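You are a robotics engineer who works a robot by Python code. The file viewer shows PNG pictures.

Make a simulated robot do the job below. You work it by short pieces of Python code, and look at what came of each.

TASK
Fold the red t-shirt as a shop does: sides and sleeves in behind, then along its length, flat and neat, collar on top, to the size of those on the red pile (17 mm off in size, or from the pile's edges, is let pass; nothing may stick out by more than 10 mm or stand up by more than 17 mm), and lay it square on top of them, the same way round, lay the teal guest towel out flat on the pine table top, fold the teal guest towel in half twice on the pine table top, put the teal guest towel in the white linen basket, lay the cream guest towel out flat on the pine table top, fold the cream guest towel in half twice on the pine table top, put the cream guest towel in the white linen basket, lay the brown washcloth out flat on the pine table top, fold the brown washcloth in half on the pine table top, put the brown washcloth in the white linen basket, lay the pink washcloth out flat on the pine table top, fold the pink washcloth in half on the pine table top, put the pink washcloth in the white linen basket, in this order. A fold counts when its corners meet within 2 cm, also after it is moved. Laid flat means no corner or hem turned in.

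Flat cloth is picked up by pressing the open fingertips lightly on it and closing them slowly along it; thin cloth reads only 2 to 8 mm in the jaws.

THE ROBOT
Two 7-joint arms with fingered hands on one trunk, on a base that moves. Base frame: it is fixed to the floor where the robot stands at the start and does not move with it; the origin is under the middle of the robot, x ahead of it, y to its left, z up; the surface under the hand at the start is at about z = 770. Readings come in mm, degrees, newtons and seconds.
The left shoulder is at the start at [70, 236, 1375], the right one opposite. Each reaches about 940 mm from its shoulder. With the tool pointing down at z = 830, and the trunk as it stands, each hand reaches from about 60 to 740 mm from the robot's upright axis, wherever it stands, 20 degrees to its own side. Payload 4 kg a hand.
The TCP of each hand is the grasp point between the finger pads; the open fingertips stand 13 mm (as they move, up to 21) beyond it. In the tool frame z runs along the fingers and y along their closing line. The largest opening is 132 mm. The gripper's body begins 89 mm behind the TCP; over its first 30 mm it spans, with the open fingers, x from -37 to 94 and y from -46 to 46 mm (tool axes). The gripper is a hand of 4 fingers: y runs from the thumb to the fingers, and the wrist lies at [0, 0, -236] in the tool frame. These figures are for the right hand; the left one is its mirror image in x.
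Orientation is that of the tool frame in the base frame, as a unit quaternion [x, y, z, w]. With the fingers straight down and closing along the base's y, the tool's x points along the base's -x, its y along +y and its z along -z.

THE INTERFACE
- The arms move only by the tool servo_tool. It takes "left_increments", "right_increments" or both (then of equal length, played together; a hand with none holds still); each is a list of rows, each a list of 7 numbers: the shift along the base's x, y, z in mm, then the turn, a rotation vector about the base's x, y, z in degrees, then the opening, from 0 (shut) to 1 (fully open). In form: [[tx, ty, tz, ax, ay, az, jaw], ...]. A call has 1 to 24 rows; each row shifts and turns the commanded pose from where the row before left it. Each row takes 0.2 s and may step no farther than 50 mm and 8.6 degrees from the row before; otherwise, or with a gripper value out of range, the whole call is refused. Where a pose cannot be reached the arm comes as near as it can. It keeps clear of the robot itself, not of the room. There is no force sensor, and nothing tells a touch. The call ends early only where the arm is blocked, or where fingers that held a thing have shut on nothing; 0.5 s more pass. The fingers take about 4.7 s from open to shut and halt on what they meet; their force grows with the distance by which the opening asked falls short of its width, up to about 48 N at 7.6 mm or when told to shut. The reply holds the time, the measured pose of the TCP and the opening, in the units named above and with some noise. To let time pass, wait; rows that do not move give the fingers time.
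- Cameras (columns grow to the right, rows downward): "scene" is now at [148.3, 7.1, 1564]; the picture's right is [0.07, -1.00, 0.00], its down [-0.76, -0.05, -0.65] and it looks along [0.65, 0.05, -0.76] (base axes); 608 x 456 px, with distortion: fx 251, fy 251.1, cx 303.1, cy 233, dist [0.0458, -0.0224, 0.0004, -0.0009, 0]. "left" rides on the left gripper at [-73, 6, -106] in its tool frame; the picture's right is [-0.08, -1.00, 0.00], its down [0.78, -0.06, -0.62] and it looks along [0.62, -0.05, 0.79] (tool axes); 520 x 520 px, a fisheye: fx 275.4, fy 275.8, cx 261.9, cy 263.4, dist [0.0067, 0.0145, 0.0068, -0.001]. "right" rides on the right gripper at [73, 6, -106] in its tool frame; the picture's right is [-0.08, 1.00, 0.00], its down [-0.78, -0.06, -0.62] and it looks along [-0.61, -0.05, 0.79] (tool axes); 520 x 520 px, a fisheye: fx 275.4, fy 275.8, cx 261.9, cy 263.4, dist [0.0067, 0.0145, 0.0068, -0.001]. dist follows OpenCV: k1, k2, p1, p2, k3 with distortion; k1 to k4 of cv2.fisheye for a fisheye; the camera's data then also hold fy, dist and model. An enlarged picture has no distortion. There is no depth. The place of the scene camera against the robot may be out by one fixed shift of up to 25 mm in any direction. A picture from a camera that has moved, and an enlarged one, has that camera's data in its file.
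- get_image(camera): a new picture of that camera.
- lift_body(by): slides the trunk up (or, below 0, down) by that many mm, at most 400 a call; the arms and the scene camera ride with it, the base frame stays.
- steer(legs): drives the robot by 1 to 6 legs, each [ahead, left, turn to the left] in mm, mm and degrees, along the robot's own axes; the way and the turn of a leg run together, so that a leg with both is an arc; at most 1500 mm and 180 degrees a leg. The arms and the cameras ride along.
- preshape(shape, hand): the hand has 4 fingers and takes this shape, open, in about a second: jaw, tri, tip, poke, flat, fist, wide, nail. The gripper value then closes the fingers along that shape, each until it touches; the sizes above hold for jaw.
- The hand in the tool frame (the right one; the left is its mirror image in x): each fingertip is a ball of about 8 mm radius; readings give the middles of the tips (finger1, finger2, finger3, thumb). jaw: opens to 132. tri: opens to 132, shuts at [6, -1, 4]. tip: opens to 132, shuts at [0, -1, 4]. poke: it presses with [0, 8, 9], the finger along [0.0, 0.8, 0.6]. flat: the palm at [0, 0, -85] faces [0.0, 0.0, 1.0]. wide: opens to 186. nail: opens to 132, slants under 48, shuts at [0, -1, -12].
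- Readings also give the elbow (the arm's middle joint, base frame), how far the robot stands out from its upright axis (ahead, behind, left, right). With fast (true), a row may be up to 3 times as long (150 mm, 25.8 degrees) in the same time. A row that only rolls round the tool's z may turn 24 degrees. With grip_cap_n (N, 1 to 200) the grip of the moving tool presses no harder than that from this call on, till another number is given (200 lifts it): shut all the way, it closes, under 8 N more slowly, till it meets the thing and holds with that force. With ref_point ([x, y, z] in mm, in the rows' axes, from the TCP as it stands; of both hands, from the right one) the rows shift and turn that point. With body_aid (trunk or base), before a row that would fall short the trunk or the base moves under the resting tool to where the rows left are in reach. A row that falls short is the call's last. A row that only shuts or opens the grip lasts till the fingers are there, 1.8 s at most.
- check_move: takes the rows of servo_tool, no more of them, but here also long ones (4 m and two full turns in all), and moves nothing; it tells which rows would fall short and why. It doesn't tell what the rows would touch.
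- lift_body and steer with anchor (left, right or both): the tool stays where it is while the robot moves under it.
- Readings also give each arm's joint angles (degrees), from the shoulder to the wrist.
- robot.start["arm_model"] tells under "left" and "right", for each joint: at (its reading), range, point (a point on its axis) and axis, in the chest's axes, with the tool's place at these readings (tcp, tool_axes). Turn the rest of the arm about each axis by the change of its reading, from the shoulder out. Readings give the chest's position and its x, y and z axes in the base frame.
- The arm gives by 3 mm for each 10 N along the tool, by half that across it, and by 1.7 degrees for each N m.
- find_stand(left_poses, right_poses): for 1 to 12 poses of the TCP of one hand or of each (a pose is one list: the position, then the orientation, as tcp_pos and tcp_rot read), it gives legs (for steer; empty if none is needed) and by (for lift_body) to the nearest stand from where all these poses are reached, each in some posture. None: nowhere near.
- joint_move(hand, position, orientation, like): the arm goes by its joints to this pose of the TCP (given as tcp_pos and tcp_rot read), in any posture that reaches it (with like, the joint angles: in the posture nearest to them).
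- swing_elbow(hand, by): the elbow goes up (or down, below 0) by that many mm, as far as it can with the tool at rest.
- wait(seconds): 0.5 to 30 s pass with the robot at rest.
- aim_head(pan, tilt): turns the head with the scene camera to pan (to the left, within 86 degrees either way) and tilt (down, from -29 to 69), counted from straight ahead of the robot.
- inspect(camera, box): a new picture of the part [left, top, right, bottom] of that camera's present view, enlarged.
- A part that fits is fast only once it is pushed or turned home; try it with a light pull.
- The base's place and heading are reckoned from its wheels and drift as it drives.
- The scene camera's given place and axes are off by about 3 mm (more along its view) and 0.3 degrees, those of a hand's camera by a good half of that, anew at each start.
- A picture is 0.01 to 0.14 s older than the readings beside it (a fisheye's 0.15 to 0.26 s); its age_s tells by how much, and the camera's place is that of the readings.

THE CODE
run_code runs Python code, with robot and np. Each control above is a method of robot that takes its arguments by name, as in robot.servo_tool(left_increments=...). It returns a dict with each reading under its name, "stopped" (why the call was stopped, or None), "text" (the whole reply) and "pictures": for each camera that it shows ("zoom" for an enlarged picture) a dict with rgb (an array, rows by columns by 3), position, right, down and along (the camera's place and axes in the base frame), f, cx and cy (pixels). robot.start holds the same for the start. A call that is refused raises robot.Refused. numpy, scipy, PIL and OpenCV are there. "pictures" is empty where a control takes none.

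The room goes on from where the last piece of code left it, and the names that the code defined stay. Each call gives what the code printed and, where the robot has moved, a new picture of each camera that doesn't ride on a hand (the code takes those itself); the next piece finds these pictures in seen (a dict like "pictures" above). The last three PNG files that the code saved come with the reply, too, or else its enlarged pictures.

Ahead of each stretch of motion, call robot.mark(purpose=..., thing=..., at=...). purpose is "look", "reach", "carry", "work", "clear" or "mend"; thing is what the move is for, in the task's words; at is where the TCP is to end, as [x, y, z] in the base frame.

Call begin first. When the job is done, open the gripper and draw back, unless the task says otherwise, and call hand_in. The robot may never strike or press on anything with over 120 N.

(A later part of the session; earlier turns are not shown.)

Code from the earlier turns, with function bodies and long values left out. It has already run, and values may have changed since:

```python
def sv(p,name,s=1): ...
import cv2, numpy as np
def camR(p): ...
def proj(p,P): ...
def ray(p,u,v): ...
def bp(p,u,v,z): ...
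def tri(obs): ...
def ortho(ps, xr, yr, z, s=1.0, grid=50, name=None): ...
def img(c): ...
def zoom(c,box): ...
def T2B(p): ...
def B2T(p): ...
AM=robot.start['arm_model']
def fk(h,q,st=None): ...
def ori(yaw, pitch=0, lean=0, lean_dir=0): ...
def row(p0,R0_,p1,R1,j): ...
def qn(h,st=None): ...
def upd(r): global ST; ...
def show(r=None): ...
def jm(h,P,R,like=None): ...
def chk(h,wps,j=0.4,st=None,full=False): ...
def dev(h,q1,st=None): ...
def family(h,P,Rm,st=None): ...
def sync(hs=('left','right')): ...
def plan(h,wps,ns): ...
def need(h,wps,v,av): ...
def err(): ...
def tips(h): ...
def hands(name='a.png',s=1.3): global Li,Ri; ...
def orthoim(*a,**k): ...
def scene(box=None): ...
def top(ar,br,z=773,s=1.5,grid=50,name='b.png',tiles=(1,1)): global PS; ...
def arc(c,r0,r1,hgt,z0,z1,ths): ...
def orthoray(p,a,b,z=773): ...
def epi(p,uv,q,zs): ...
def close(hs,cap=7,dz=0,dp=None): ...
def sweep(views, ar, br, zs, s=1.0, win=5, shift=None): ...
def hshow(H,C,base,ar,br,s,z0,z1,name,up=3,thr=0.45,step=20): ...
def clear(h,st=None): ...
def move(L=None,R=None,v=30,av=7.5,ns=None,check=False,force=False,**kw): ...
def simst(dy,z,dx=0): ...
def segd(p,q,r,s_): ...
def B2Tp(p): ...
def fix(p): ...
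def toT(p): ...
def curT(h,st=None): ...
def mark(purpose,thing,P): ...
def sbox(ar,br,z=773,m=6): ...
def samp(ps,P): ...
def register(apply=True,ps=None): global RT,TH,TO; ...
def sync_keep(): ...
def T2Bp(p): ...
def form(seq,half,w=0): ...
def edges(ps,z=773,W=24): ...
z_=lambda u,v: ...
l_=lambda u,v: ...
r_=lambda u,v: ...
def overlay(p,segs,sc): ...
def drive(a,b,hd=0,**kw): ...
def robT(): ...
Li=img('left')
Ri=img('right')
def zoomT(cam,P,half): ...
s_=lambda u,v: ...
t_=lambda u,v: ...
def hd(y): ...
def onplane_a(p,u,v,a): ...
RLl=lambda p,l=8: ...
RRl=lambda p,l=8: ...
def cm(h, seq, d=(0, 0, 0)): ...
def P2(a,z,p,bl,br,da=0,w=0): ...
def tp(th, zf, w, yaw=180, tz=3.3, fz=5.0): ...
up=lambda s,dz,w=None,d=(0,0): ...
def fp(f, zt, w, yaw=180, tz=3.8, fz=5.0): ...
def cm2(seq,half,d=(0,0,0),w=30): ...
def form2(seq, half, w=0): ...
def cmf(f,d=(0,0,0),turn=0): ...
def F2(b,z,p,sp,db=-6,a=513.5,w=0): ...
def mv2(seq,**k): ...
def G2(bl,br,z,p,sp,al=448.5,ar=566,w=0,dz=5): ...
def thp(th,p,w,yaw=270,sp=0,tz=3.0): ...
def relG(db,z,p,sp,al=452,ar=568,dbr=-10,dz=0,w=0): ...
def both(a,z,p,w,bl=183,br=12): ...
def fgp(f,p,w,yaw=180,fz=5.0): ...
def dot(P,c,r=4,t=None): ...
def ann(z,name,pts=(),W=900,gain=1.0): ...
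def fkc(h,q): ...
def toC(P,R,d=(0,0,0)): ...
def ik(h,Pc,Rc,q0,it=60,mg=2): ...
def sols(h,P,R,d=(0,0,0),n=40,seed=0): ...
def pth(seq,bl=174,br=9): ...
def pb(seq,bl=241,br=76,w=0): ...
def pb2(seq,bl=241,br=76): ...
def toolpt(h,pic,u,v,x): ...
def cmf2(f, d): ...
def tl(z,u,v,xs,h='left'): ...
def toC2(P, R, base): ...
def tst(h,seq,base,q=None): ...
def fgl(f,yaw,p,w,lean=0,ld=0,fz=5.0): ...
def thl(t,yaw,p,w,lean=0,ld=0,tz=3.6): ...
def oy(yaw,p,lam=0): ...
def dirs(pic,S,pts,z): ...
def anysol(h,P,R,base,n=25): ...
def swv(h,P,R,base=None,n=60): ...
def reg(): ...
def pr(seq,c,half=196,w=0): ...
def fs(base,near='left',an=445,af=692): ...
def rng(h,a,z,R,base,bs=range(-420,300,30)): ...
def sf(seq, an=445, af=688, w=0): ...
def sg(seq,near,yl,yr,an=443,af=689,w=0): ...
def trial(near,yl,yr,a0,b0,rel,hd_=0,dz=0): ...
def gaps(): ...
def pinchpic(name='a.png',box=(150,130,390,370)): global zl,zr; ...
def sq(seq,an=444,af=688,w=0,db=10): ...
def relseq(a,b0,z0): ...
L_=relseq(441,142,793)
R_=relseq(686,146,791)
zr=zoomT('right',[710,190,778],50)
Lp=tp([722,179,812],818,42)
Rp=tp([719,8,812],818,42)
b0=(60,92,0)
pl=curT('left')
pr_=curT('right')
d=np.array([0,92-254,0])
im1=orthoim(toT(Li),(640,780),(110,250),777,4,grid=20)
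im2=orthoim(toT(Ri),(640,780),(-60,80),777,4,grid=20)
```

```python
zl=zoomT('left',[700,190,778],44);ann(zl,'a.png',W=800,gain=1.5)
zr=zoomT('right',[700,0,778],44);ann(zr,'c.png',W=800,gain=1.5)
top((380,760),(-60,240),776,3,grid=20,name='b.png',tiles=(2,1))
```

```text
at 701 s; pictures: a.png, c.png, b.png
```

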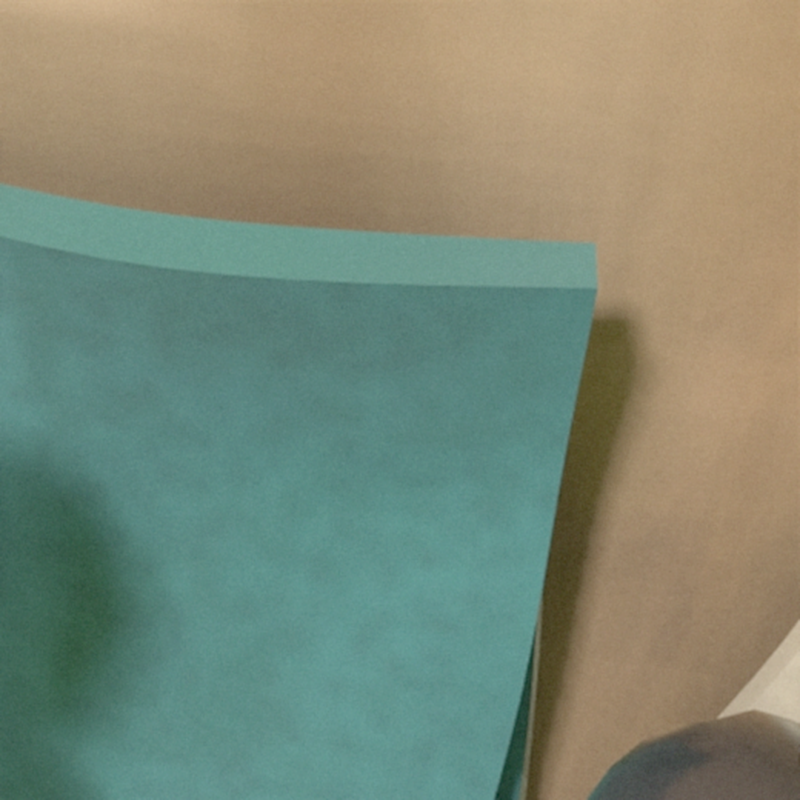

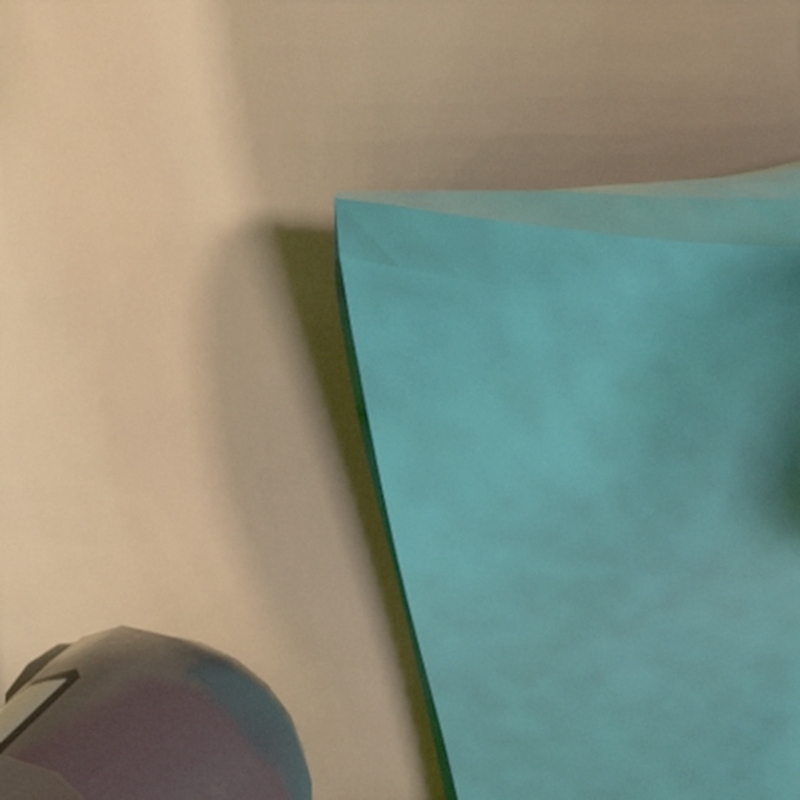

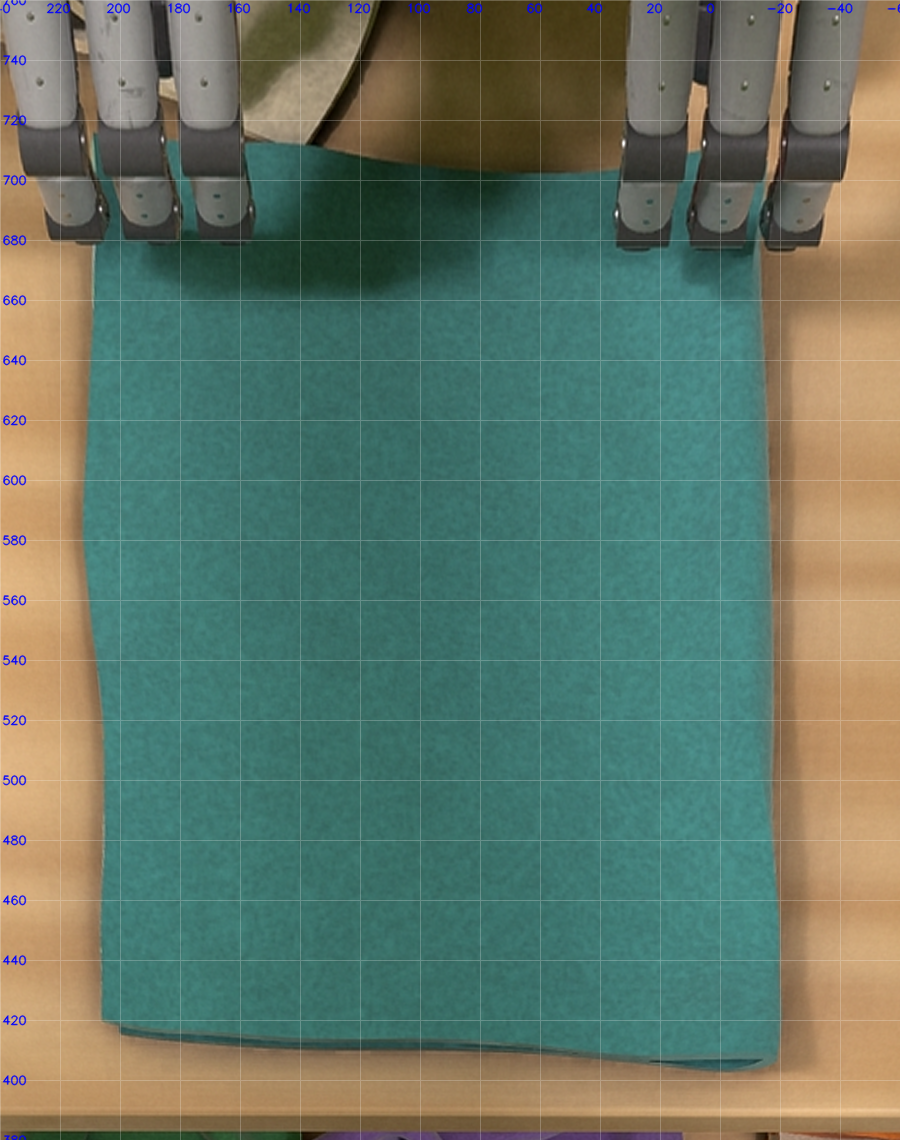

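```python
Lp=tp([720,179,780],785,42);Rp=tp([714,13,778.5],782.5,42)
mark('reach','teal guest towel',Lp[0])
move(L=[up(Lp,8),Lp],R=[up(Rp,8),Rp],ns=[2,2])
print(tips('left').round(1),tips('right').round(1))
hands('c.png')
close(['left','right'],dz=-1,dp=dict(left=(-11,0,0),right=(-11,0,0)))
print(gaps());pinchpic('a.png')
```

```text
left T [690.9 179.2 789.5] err [0.3 0.2 2.8] ang 0.5 w 41.1 q [85, -2, -129, 41, -62, 29, -40]
right T [683.7  12.8 786.4] err [-0.8 -0.2  1.7] ang 0.1 w 39.2 q [82, -1, -118, 39, -69, 19, -46]
[[661.2 201.6 787.6]
 [661.3 178.4 787.5]
 [661.7 156.5 787.1]
 [720.3 178.8 783.6]] [[653.8  -9.7 783.5]
 [654.3  12.8 784.3]
 [654.1  36.  784.2]
 [713.1  12.6 779.8]]
left T [679.1 178.6 788.8] err [-0.5 -0.4  3.1] ang 0.4 w 20.4 q [86, 0, -127, 46, -62, 26, -38]
right T [672.2  12.3 785.3] err [-1.3 -0.7  1.6] ang 0.2 w 18.5 q [82, 2, -116, 45, -69, 16, -43]
left w 14.8 [[-23.8, 13.1, 4.9], [-0.5, 16.7, 4.7], [22.6, 13.1, 3.9], [0.5, -13.1, 1.6]]
right w 15.2 [[23.6, 13.0, 4.2], [0.1, 14.6, 4.7], [-22.4, 13.7, 4.6], [0.4, -11.7, 1.0]]
[np.float64(13.8), np.float64(10.3)]
at 707 s; pictures: scene, c.png, a.png
```

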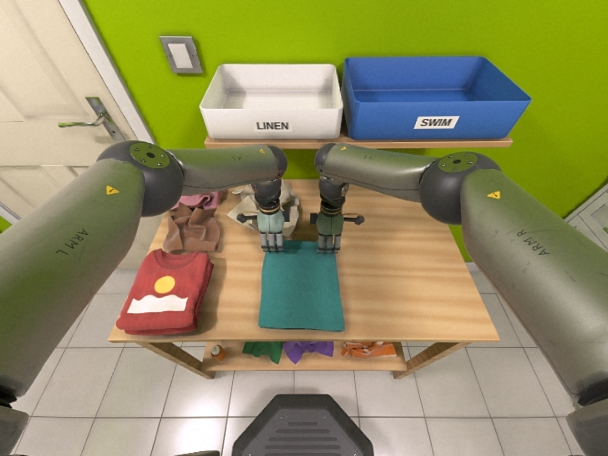

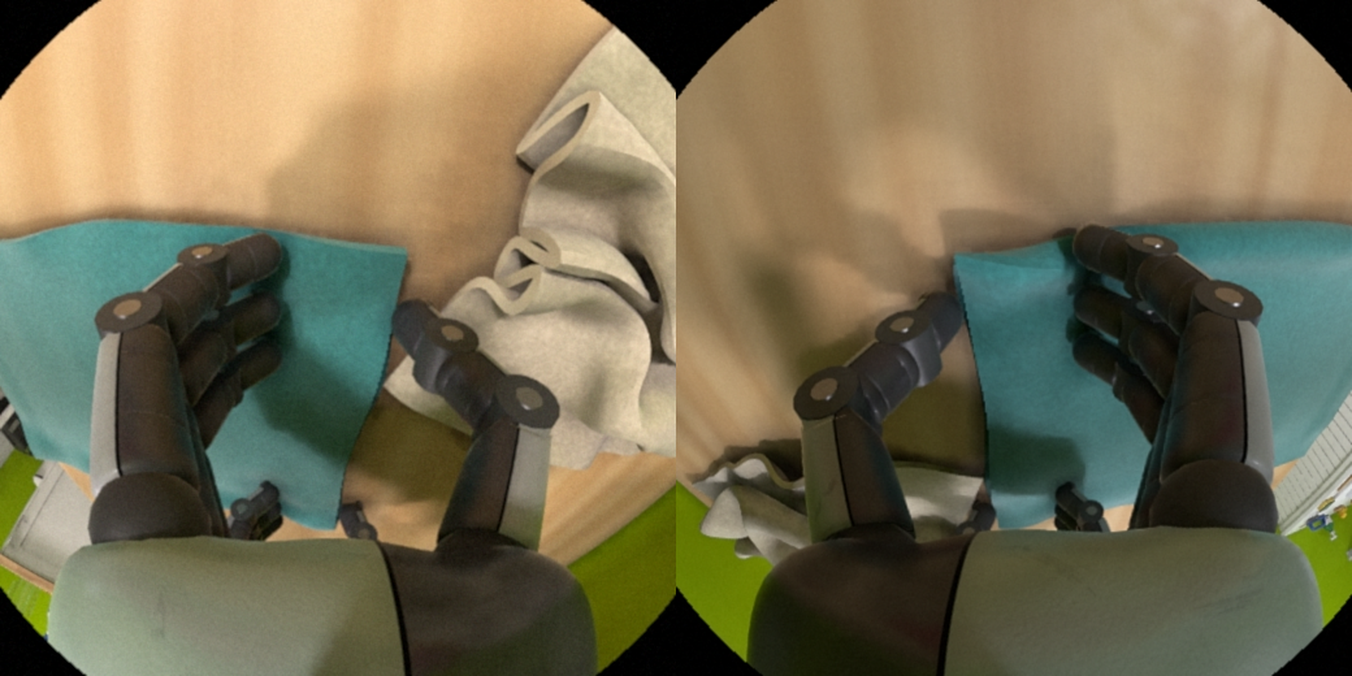

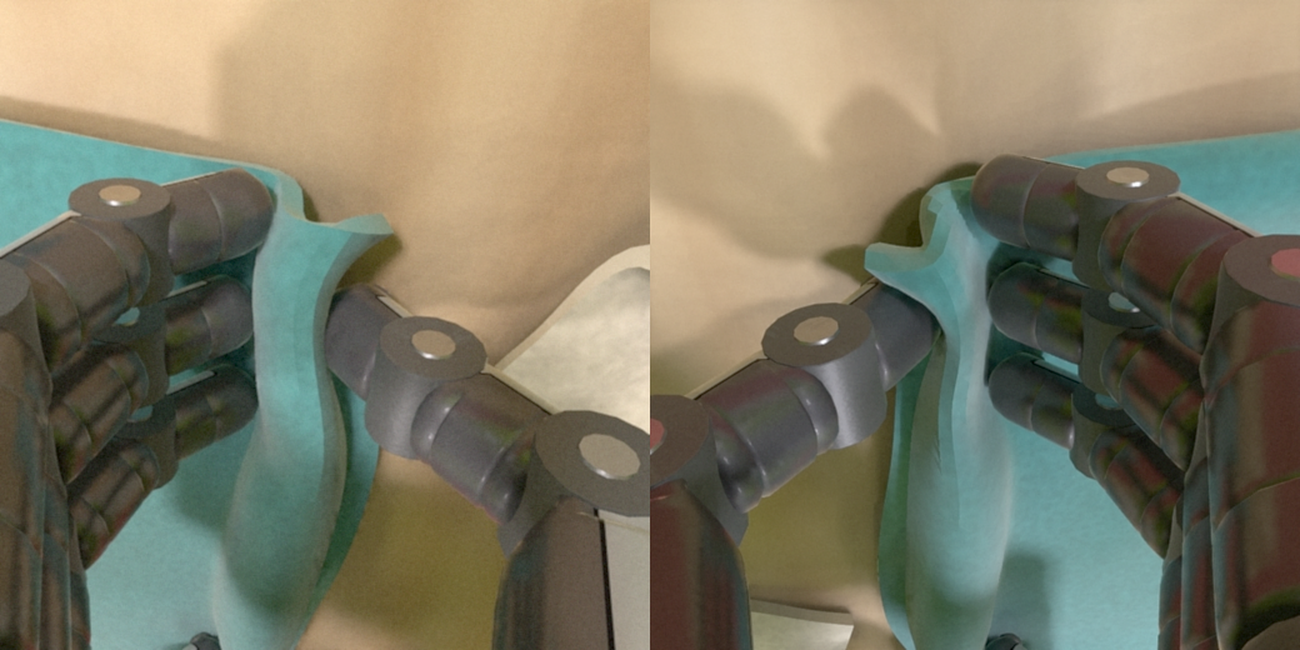

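```python
mark('work','teal guest towel',[445,95,800])
def f2(seq,bl=179,br=13,da=-5,w=0): return dict(L=[(np.array([a,bl,z]),ori(180,p),w) for a,z,p in seq],R=[(np.array([a+da,br,z]),ori(180,p),w) for a,z,p in seq])
move(**f2([(674,805,5),(650,835,0),(600,868,-5),(545,875,-10)]),v=18)
print(gaps());hands('a.png');pinchpic('c.png')
```

```text
left T [544.2 179.3 875.1] err [-0.8  0.3  0.1] ang 0.2 w 10.4 q [98, 22, -116, 112, -65, -11, -2]
right T [539.9  13.3 875.3] err [-0.1  0.3  0.3] ang 0.3 w 6.7 q [93, 24, -109, 112, -72, -15, -3]
[np.float64(10.5), np.float64(6.4)]
at 711 s; pictures: scene, a.png, c.png
```

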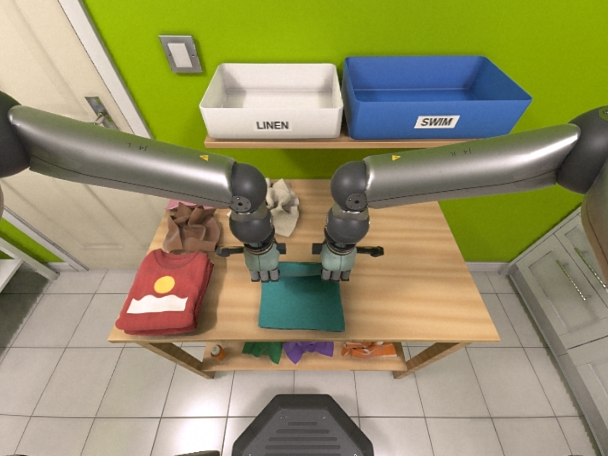

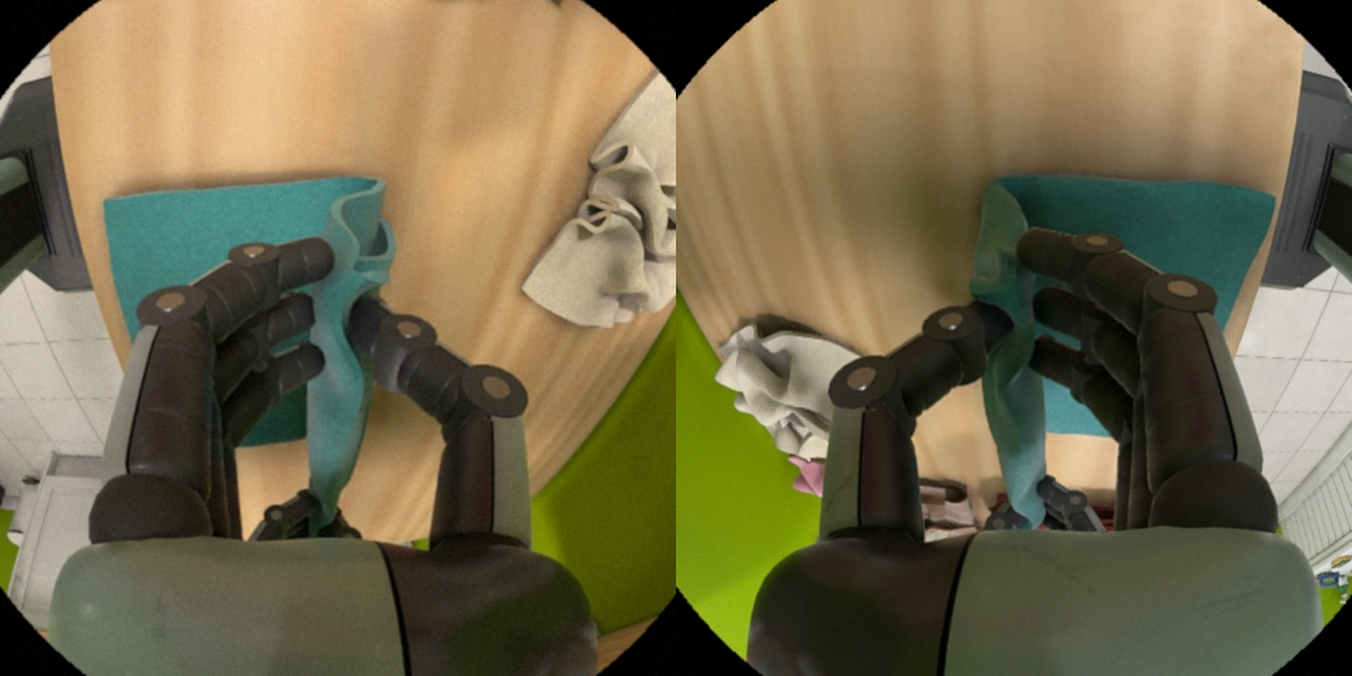

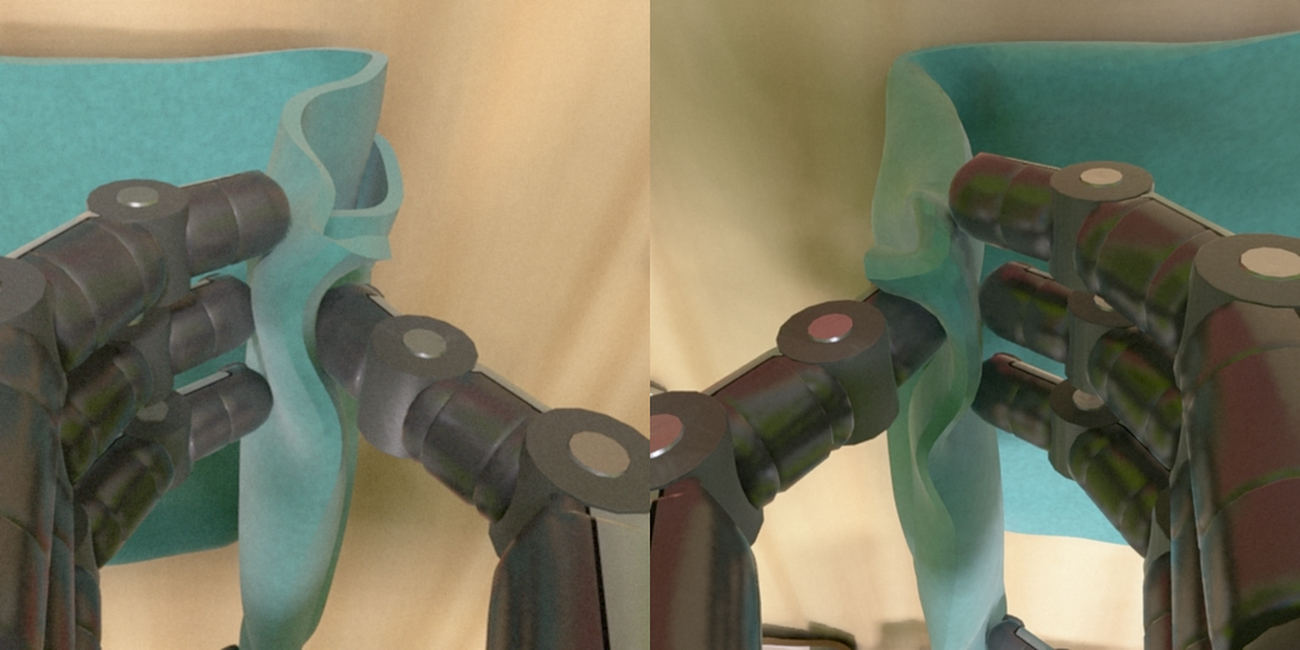

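```python
move(**f2([(500,858,-14),(470,828,-16),(461,812,-16)],bl=178,br=11,da=-11),v=16)
print(gaps());hands('a.png')
im1=orthoim(toT(Li),(390,610),(130,240),778,4,grid=20);im2=orthoim(toT(Ri),(390,610),(-50,60),778,4,grid=20)
sv(np.hstack([im1,im2]),'c.png')
top((380,640),(-60,240),778,3,grid=20,name='b.png')
```

```text
left T [459.5 177.9 812.5] err [-1.5 -0.1  0.5] ang 0.3 w 10.4 q [89, 18, -122, 123, -66, -34, 12]
right T [449.1  11.1 812.3] err [-0.9  0.1  0.3] ang 0.2 w 6.3 q [87, 18, -120, 124, -69, -35, 14]
[np.float64(9.8), np.float64(6.5)]
at 713 s; pictures: scene, a.png, c.png, b.png
```

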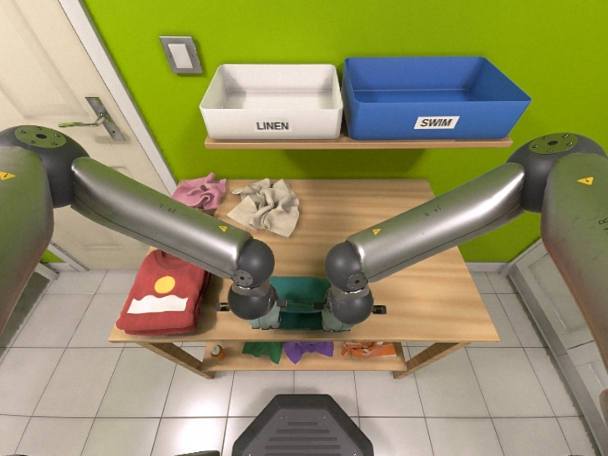

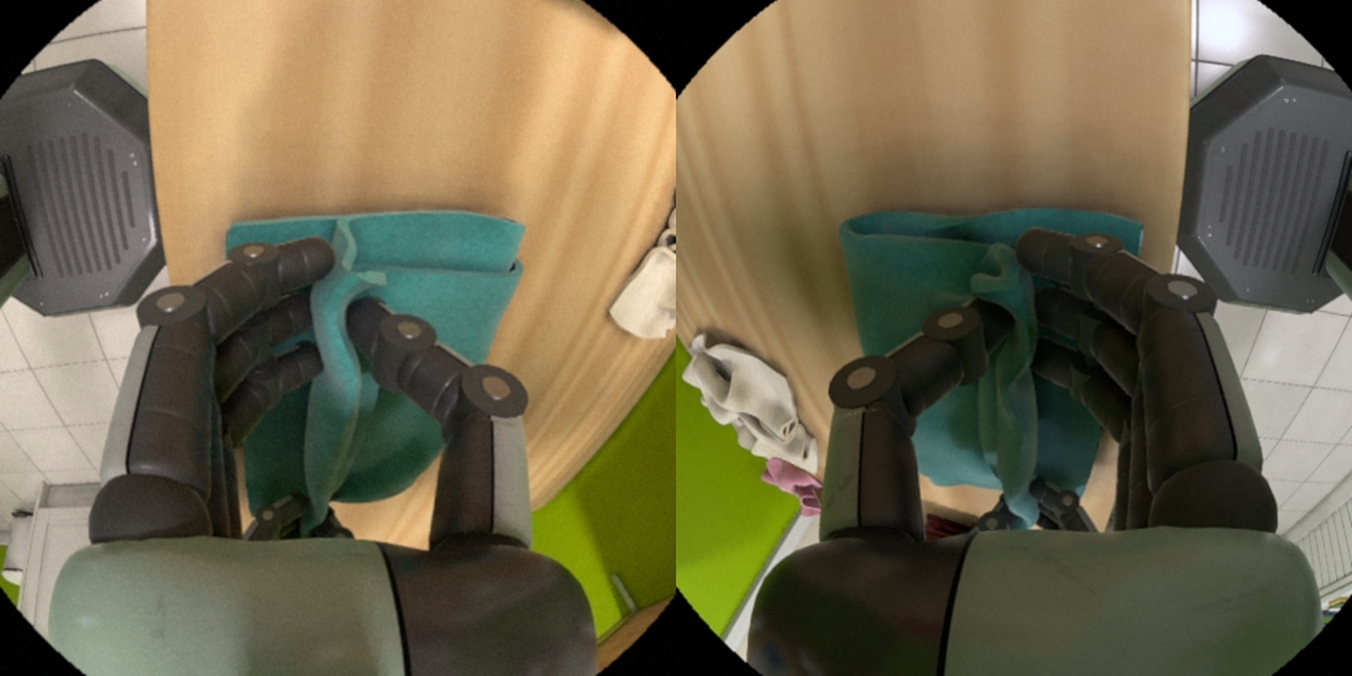

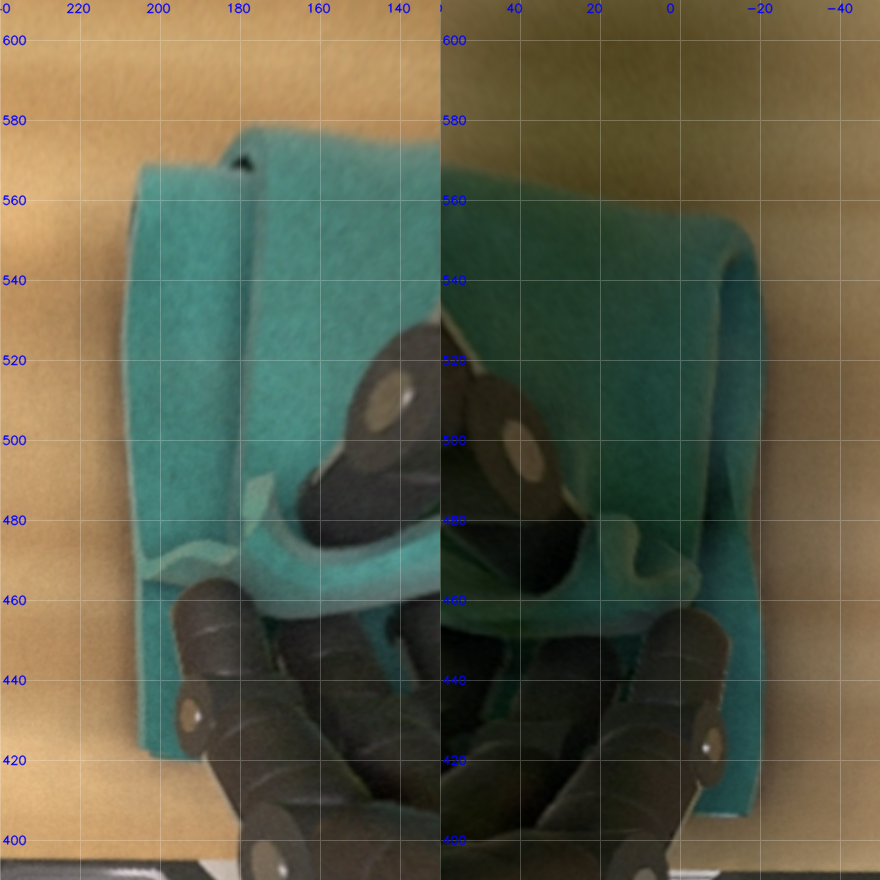

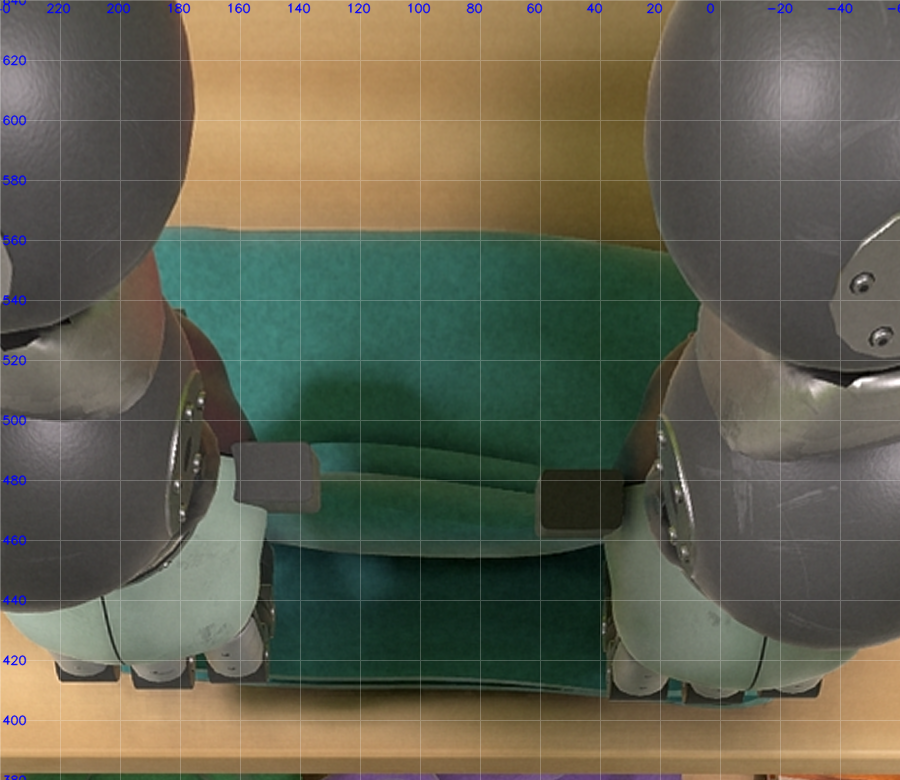

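```python
move(L=[(np.array([454,179,801]),ori(180,-14),0)],R=[(np.array([443,11,798.5]),ori(180,-14),0)],ns=[2])
print(tips('left').round(1),tips('right').round(1))
def rel2(a0,b,z0):
    return [thl([a0-2,b,z0+2],180,-6,18),thl([a0-10,b,z0+1],180,0,30),thl([a0-24,b,z0],180,3,34),thl([a0-36,b,z0+2],180,3,34),thl([a0-42,b,z0+14],180,0,34),thl([a0-30,b,z0+45],180,0,34)]
mark('clear','teal guest towel',[410,95,845])
L_=rel2(467,179,800);R_=rel2(455,11,797.5)
print(cmf(dict(L=L_,R=R_)))
move(L=L_,R=R_,ns=[3,2,2,2,1,2])
hands('a.png')
im1=orthoim(toT(Li),(350,590),(130,240),782,4,grid=20);im2=orthoim(toT(Ri),(350,590),(-50,60),782,4,grid=20)
sv(np.hstack([im1,im2]),'c.png')
top((340,600),(-60,240),782,3,grid=20,name='b.png')
```

```text
left T [452.6 178.8 801.7] err [-1.4 -0.2  0.7] ang 0.4 w 10.4 q [88, 18, -123, 122, -64, -33, 11]
right T [442.8  11.8 798.9] err [-0.2  0.8  0.4] ang 0.3 w 6.3 q [85, 19, -121, 122, -67, -35, 11]
[[444.2 201.5 795.5]
 [440.1 179.2 791.9]
 [443.  155.1 794.8]
 [464.  178.9 802.5]] [[435.5 -11.1 792.5]
 [431.6  12.2 789.8]
 [434.5  34.8 793.1]
 [453.2  11.6 799.3]]
ok
left T [409.4 178.7 849.3] err [-1.6 -0.3  0.7] ang 0.3 w 33.7 q [94, 21, -117, 126, -67, -12, 12]
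right T [397.9  11.5 847. ] err [-1.1  0.5  0.9] ang 0.4 w 35.5 q [91, 22, -114, 127, -70, -14, 12]
at 717 s; pictures: scene, a.png, c.png, b.png
```

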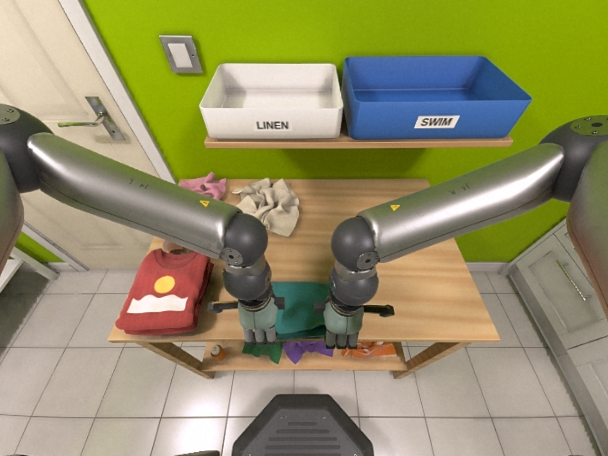

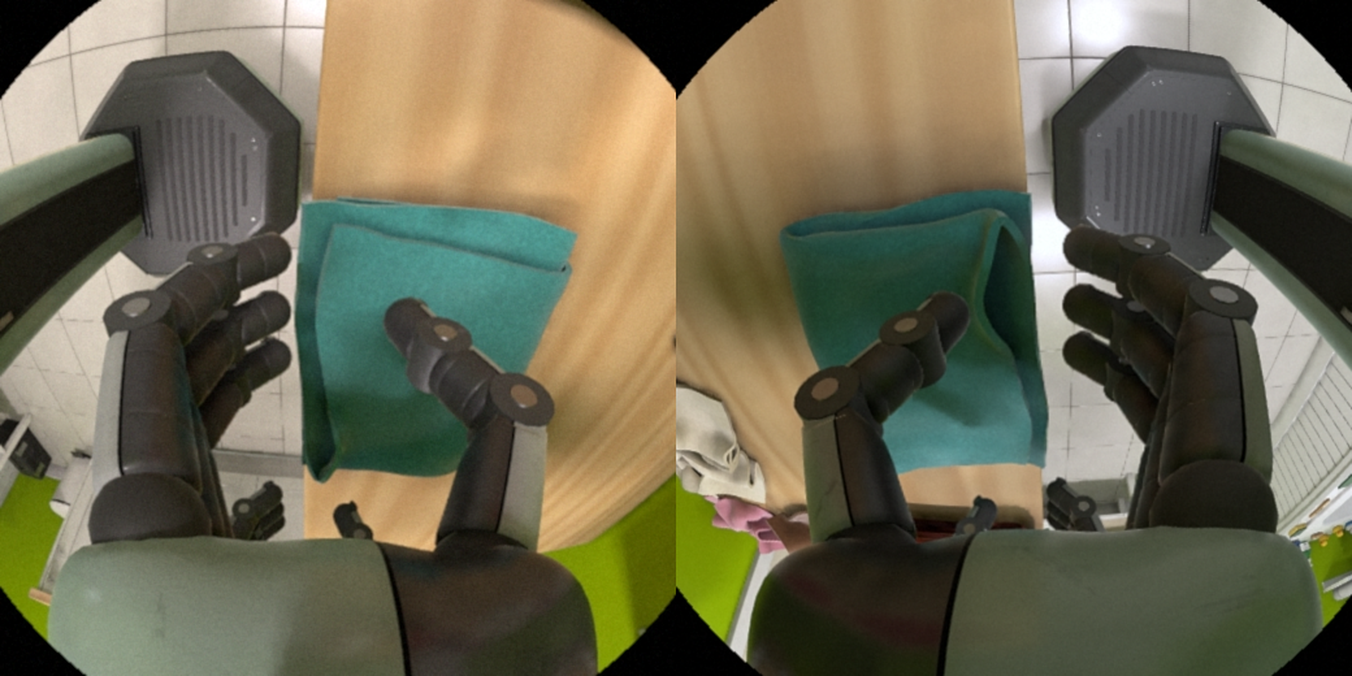

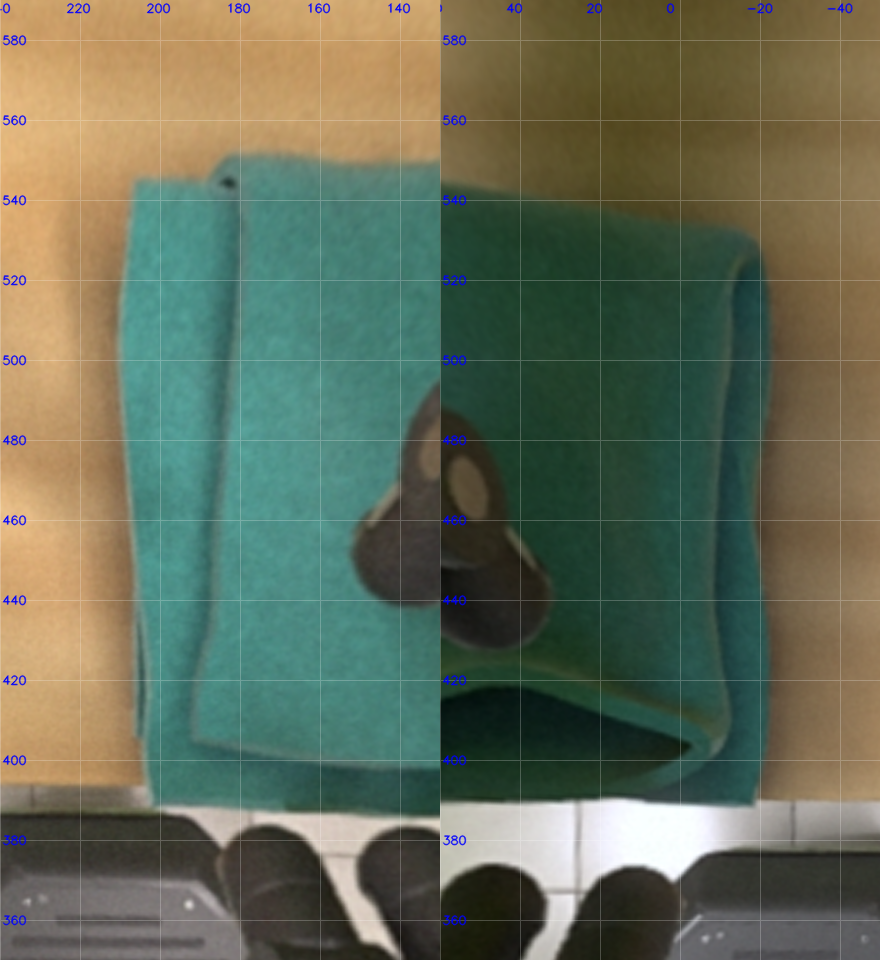

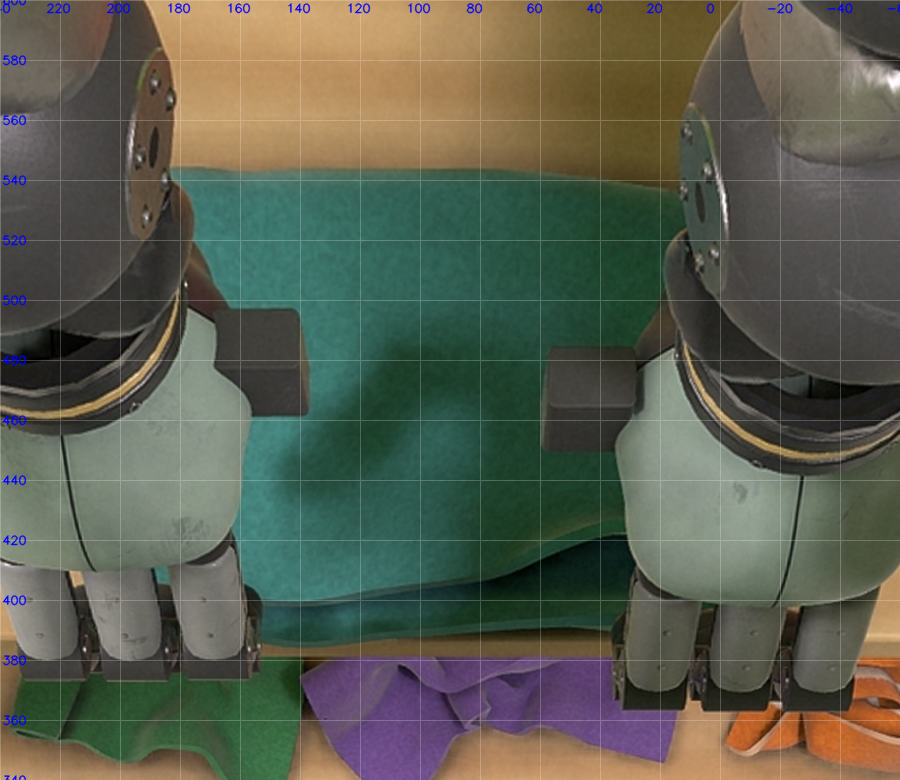

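```python
zl=zoomT('left',[410,195,782],44);ann(zl,'a.png',W=900,gain=1.6)
zr=zoomT('right',[410,10,785],70);ann(zr,'c.png',W=900,gain=1.8)
zs=scene(sbox((370,470),(-30,220),785));ann(zs,'b.png',W=1100,gain=1.6)
```

```text
at 717 s; pictures: a.png, c.png, b.png
```

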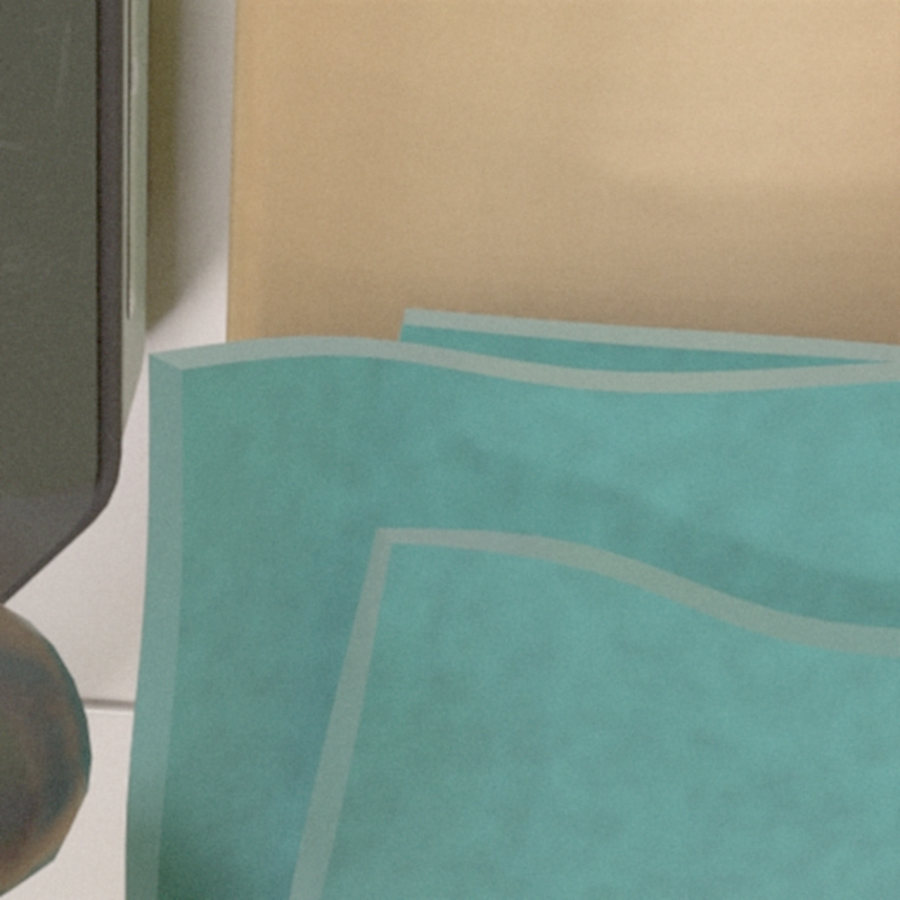

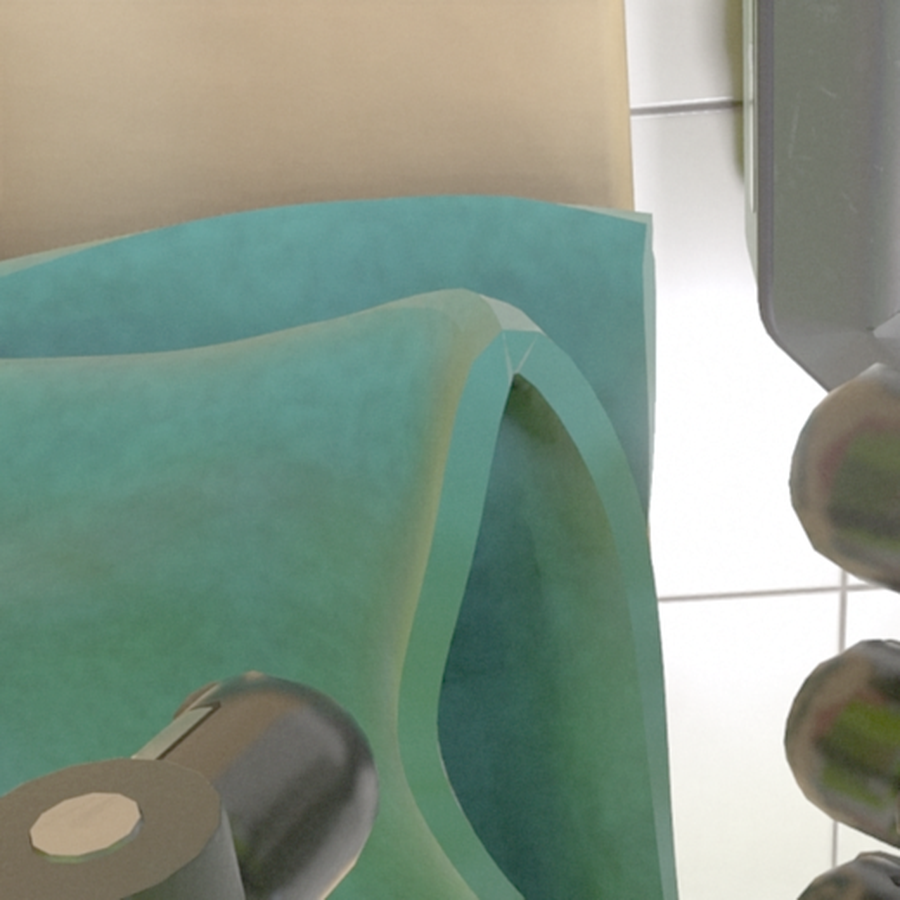

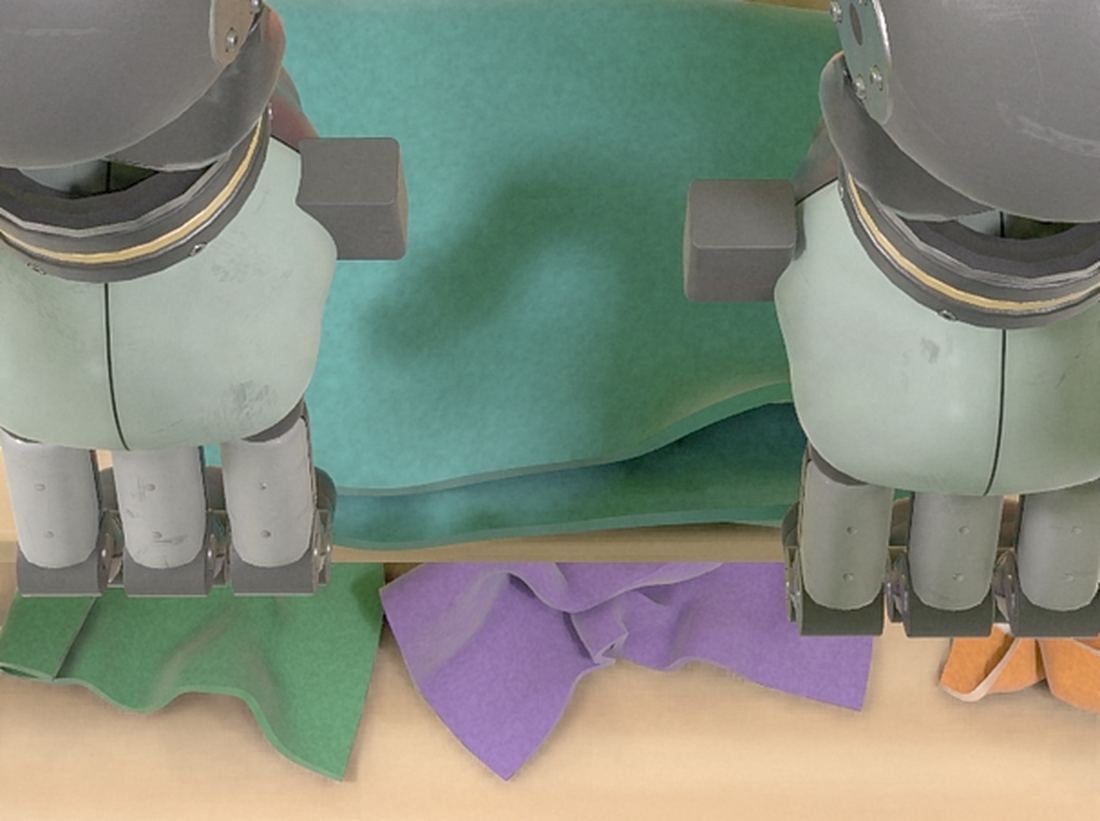

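```python
mark('mend','teal guest towel',[398,178,797])
Rp=fgp([398,32,786],-20,34)
L0=thl([424,166,793],180,0,34);L1=thl([418,180,793],180,0,34)
print(cmf(dict(L=[up(L0,14),L0,L1],R=[up(Rp,14),Rp,Rp])))
move(L=[up(L0,14),L0],R=[up(Rp,14,d=(-4,0)),Rp],ns=[3,2])
print(tips('left').round(1),tips('right').round(1))
hands('a.png')
im0=orthoim(toT(Li),(360,480),(130,240),782,5,grid=10)
move(L=[L1],ns=[4])
hands('b.png')
im1=orthoim(toT(Li),(360,480),(130,240),782,5,grid=10)
sv(np.hstack([im0,im1]),'c.png')
```

```text
ok
left T [396.7 166.2 797.5] err [-1.3  0.2  0.9] ang 0.4 w 33.7 q [87, 18, -120, 121, -64, -19, 10]
right T [418.9  32.4 799.8] err [-0.9  0.4  0.6] ang 0.2 w 35.5 q [87, 7, -126, 125, -70, -41, 28]
[[372.5 188.6 791.4]
 [371.7 165.8 792.5]
 [371.1 143.5 791.5]
 [422.8 166.1 794.4]] [[396.8   9.4 786.6]
 [397.7  31.8 787.1]
 [397.5  55.3 787.4]
 [445.1  32.4 806.6]]
left T [390.5 179.5 797.9] err [-1.5 -0.5  1.3] ang 0.5 w 33.3 q [87, 20, -121, 123, -64, -20, 10]
right T [419.   32.5 799.8] err [-0.8  0.5  0.6] ang 0.2 w 35.9 q [87, 7, -126, 125, -70, -41, 28]
at 720 s; pictures: scene, a.png, b.png, c.png
```

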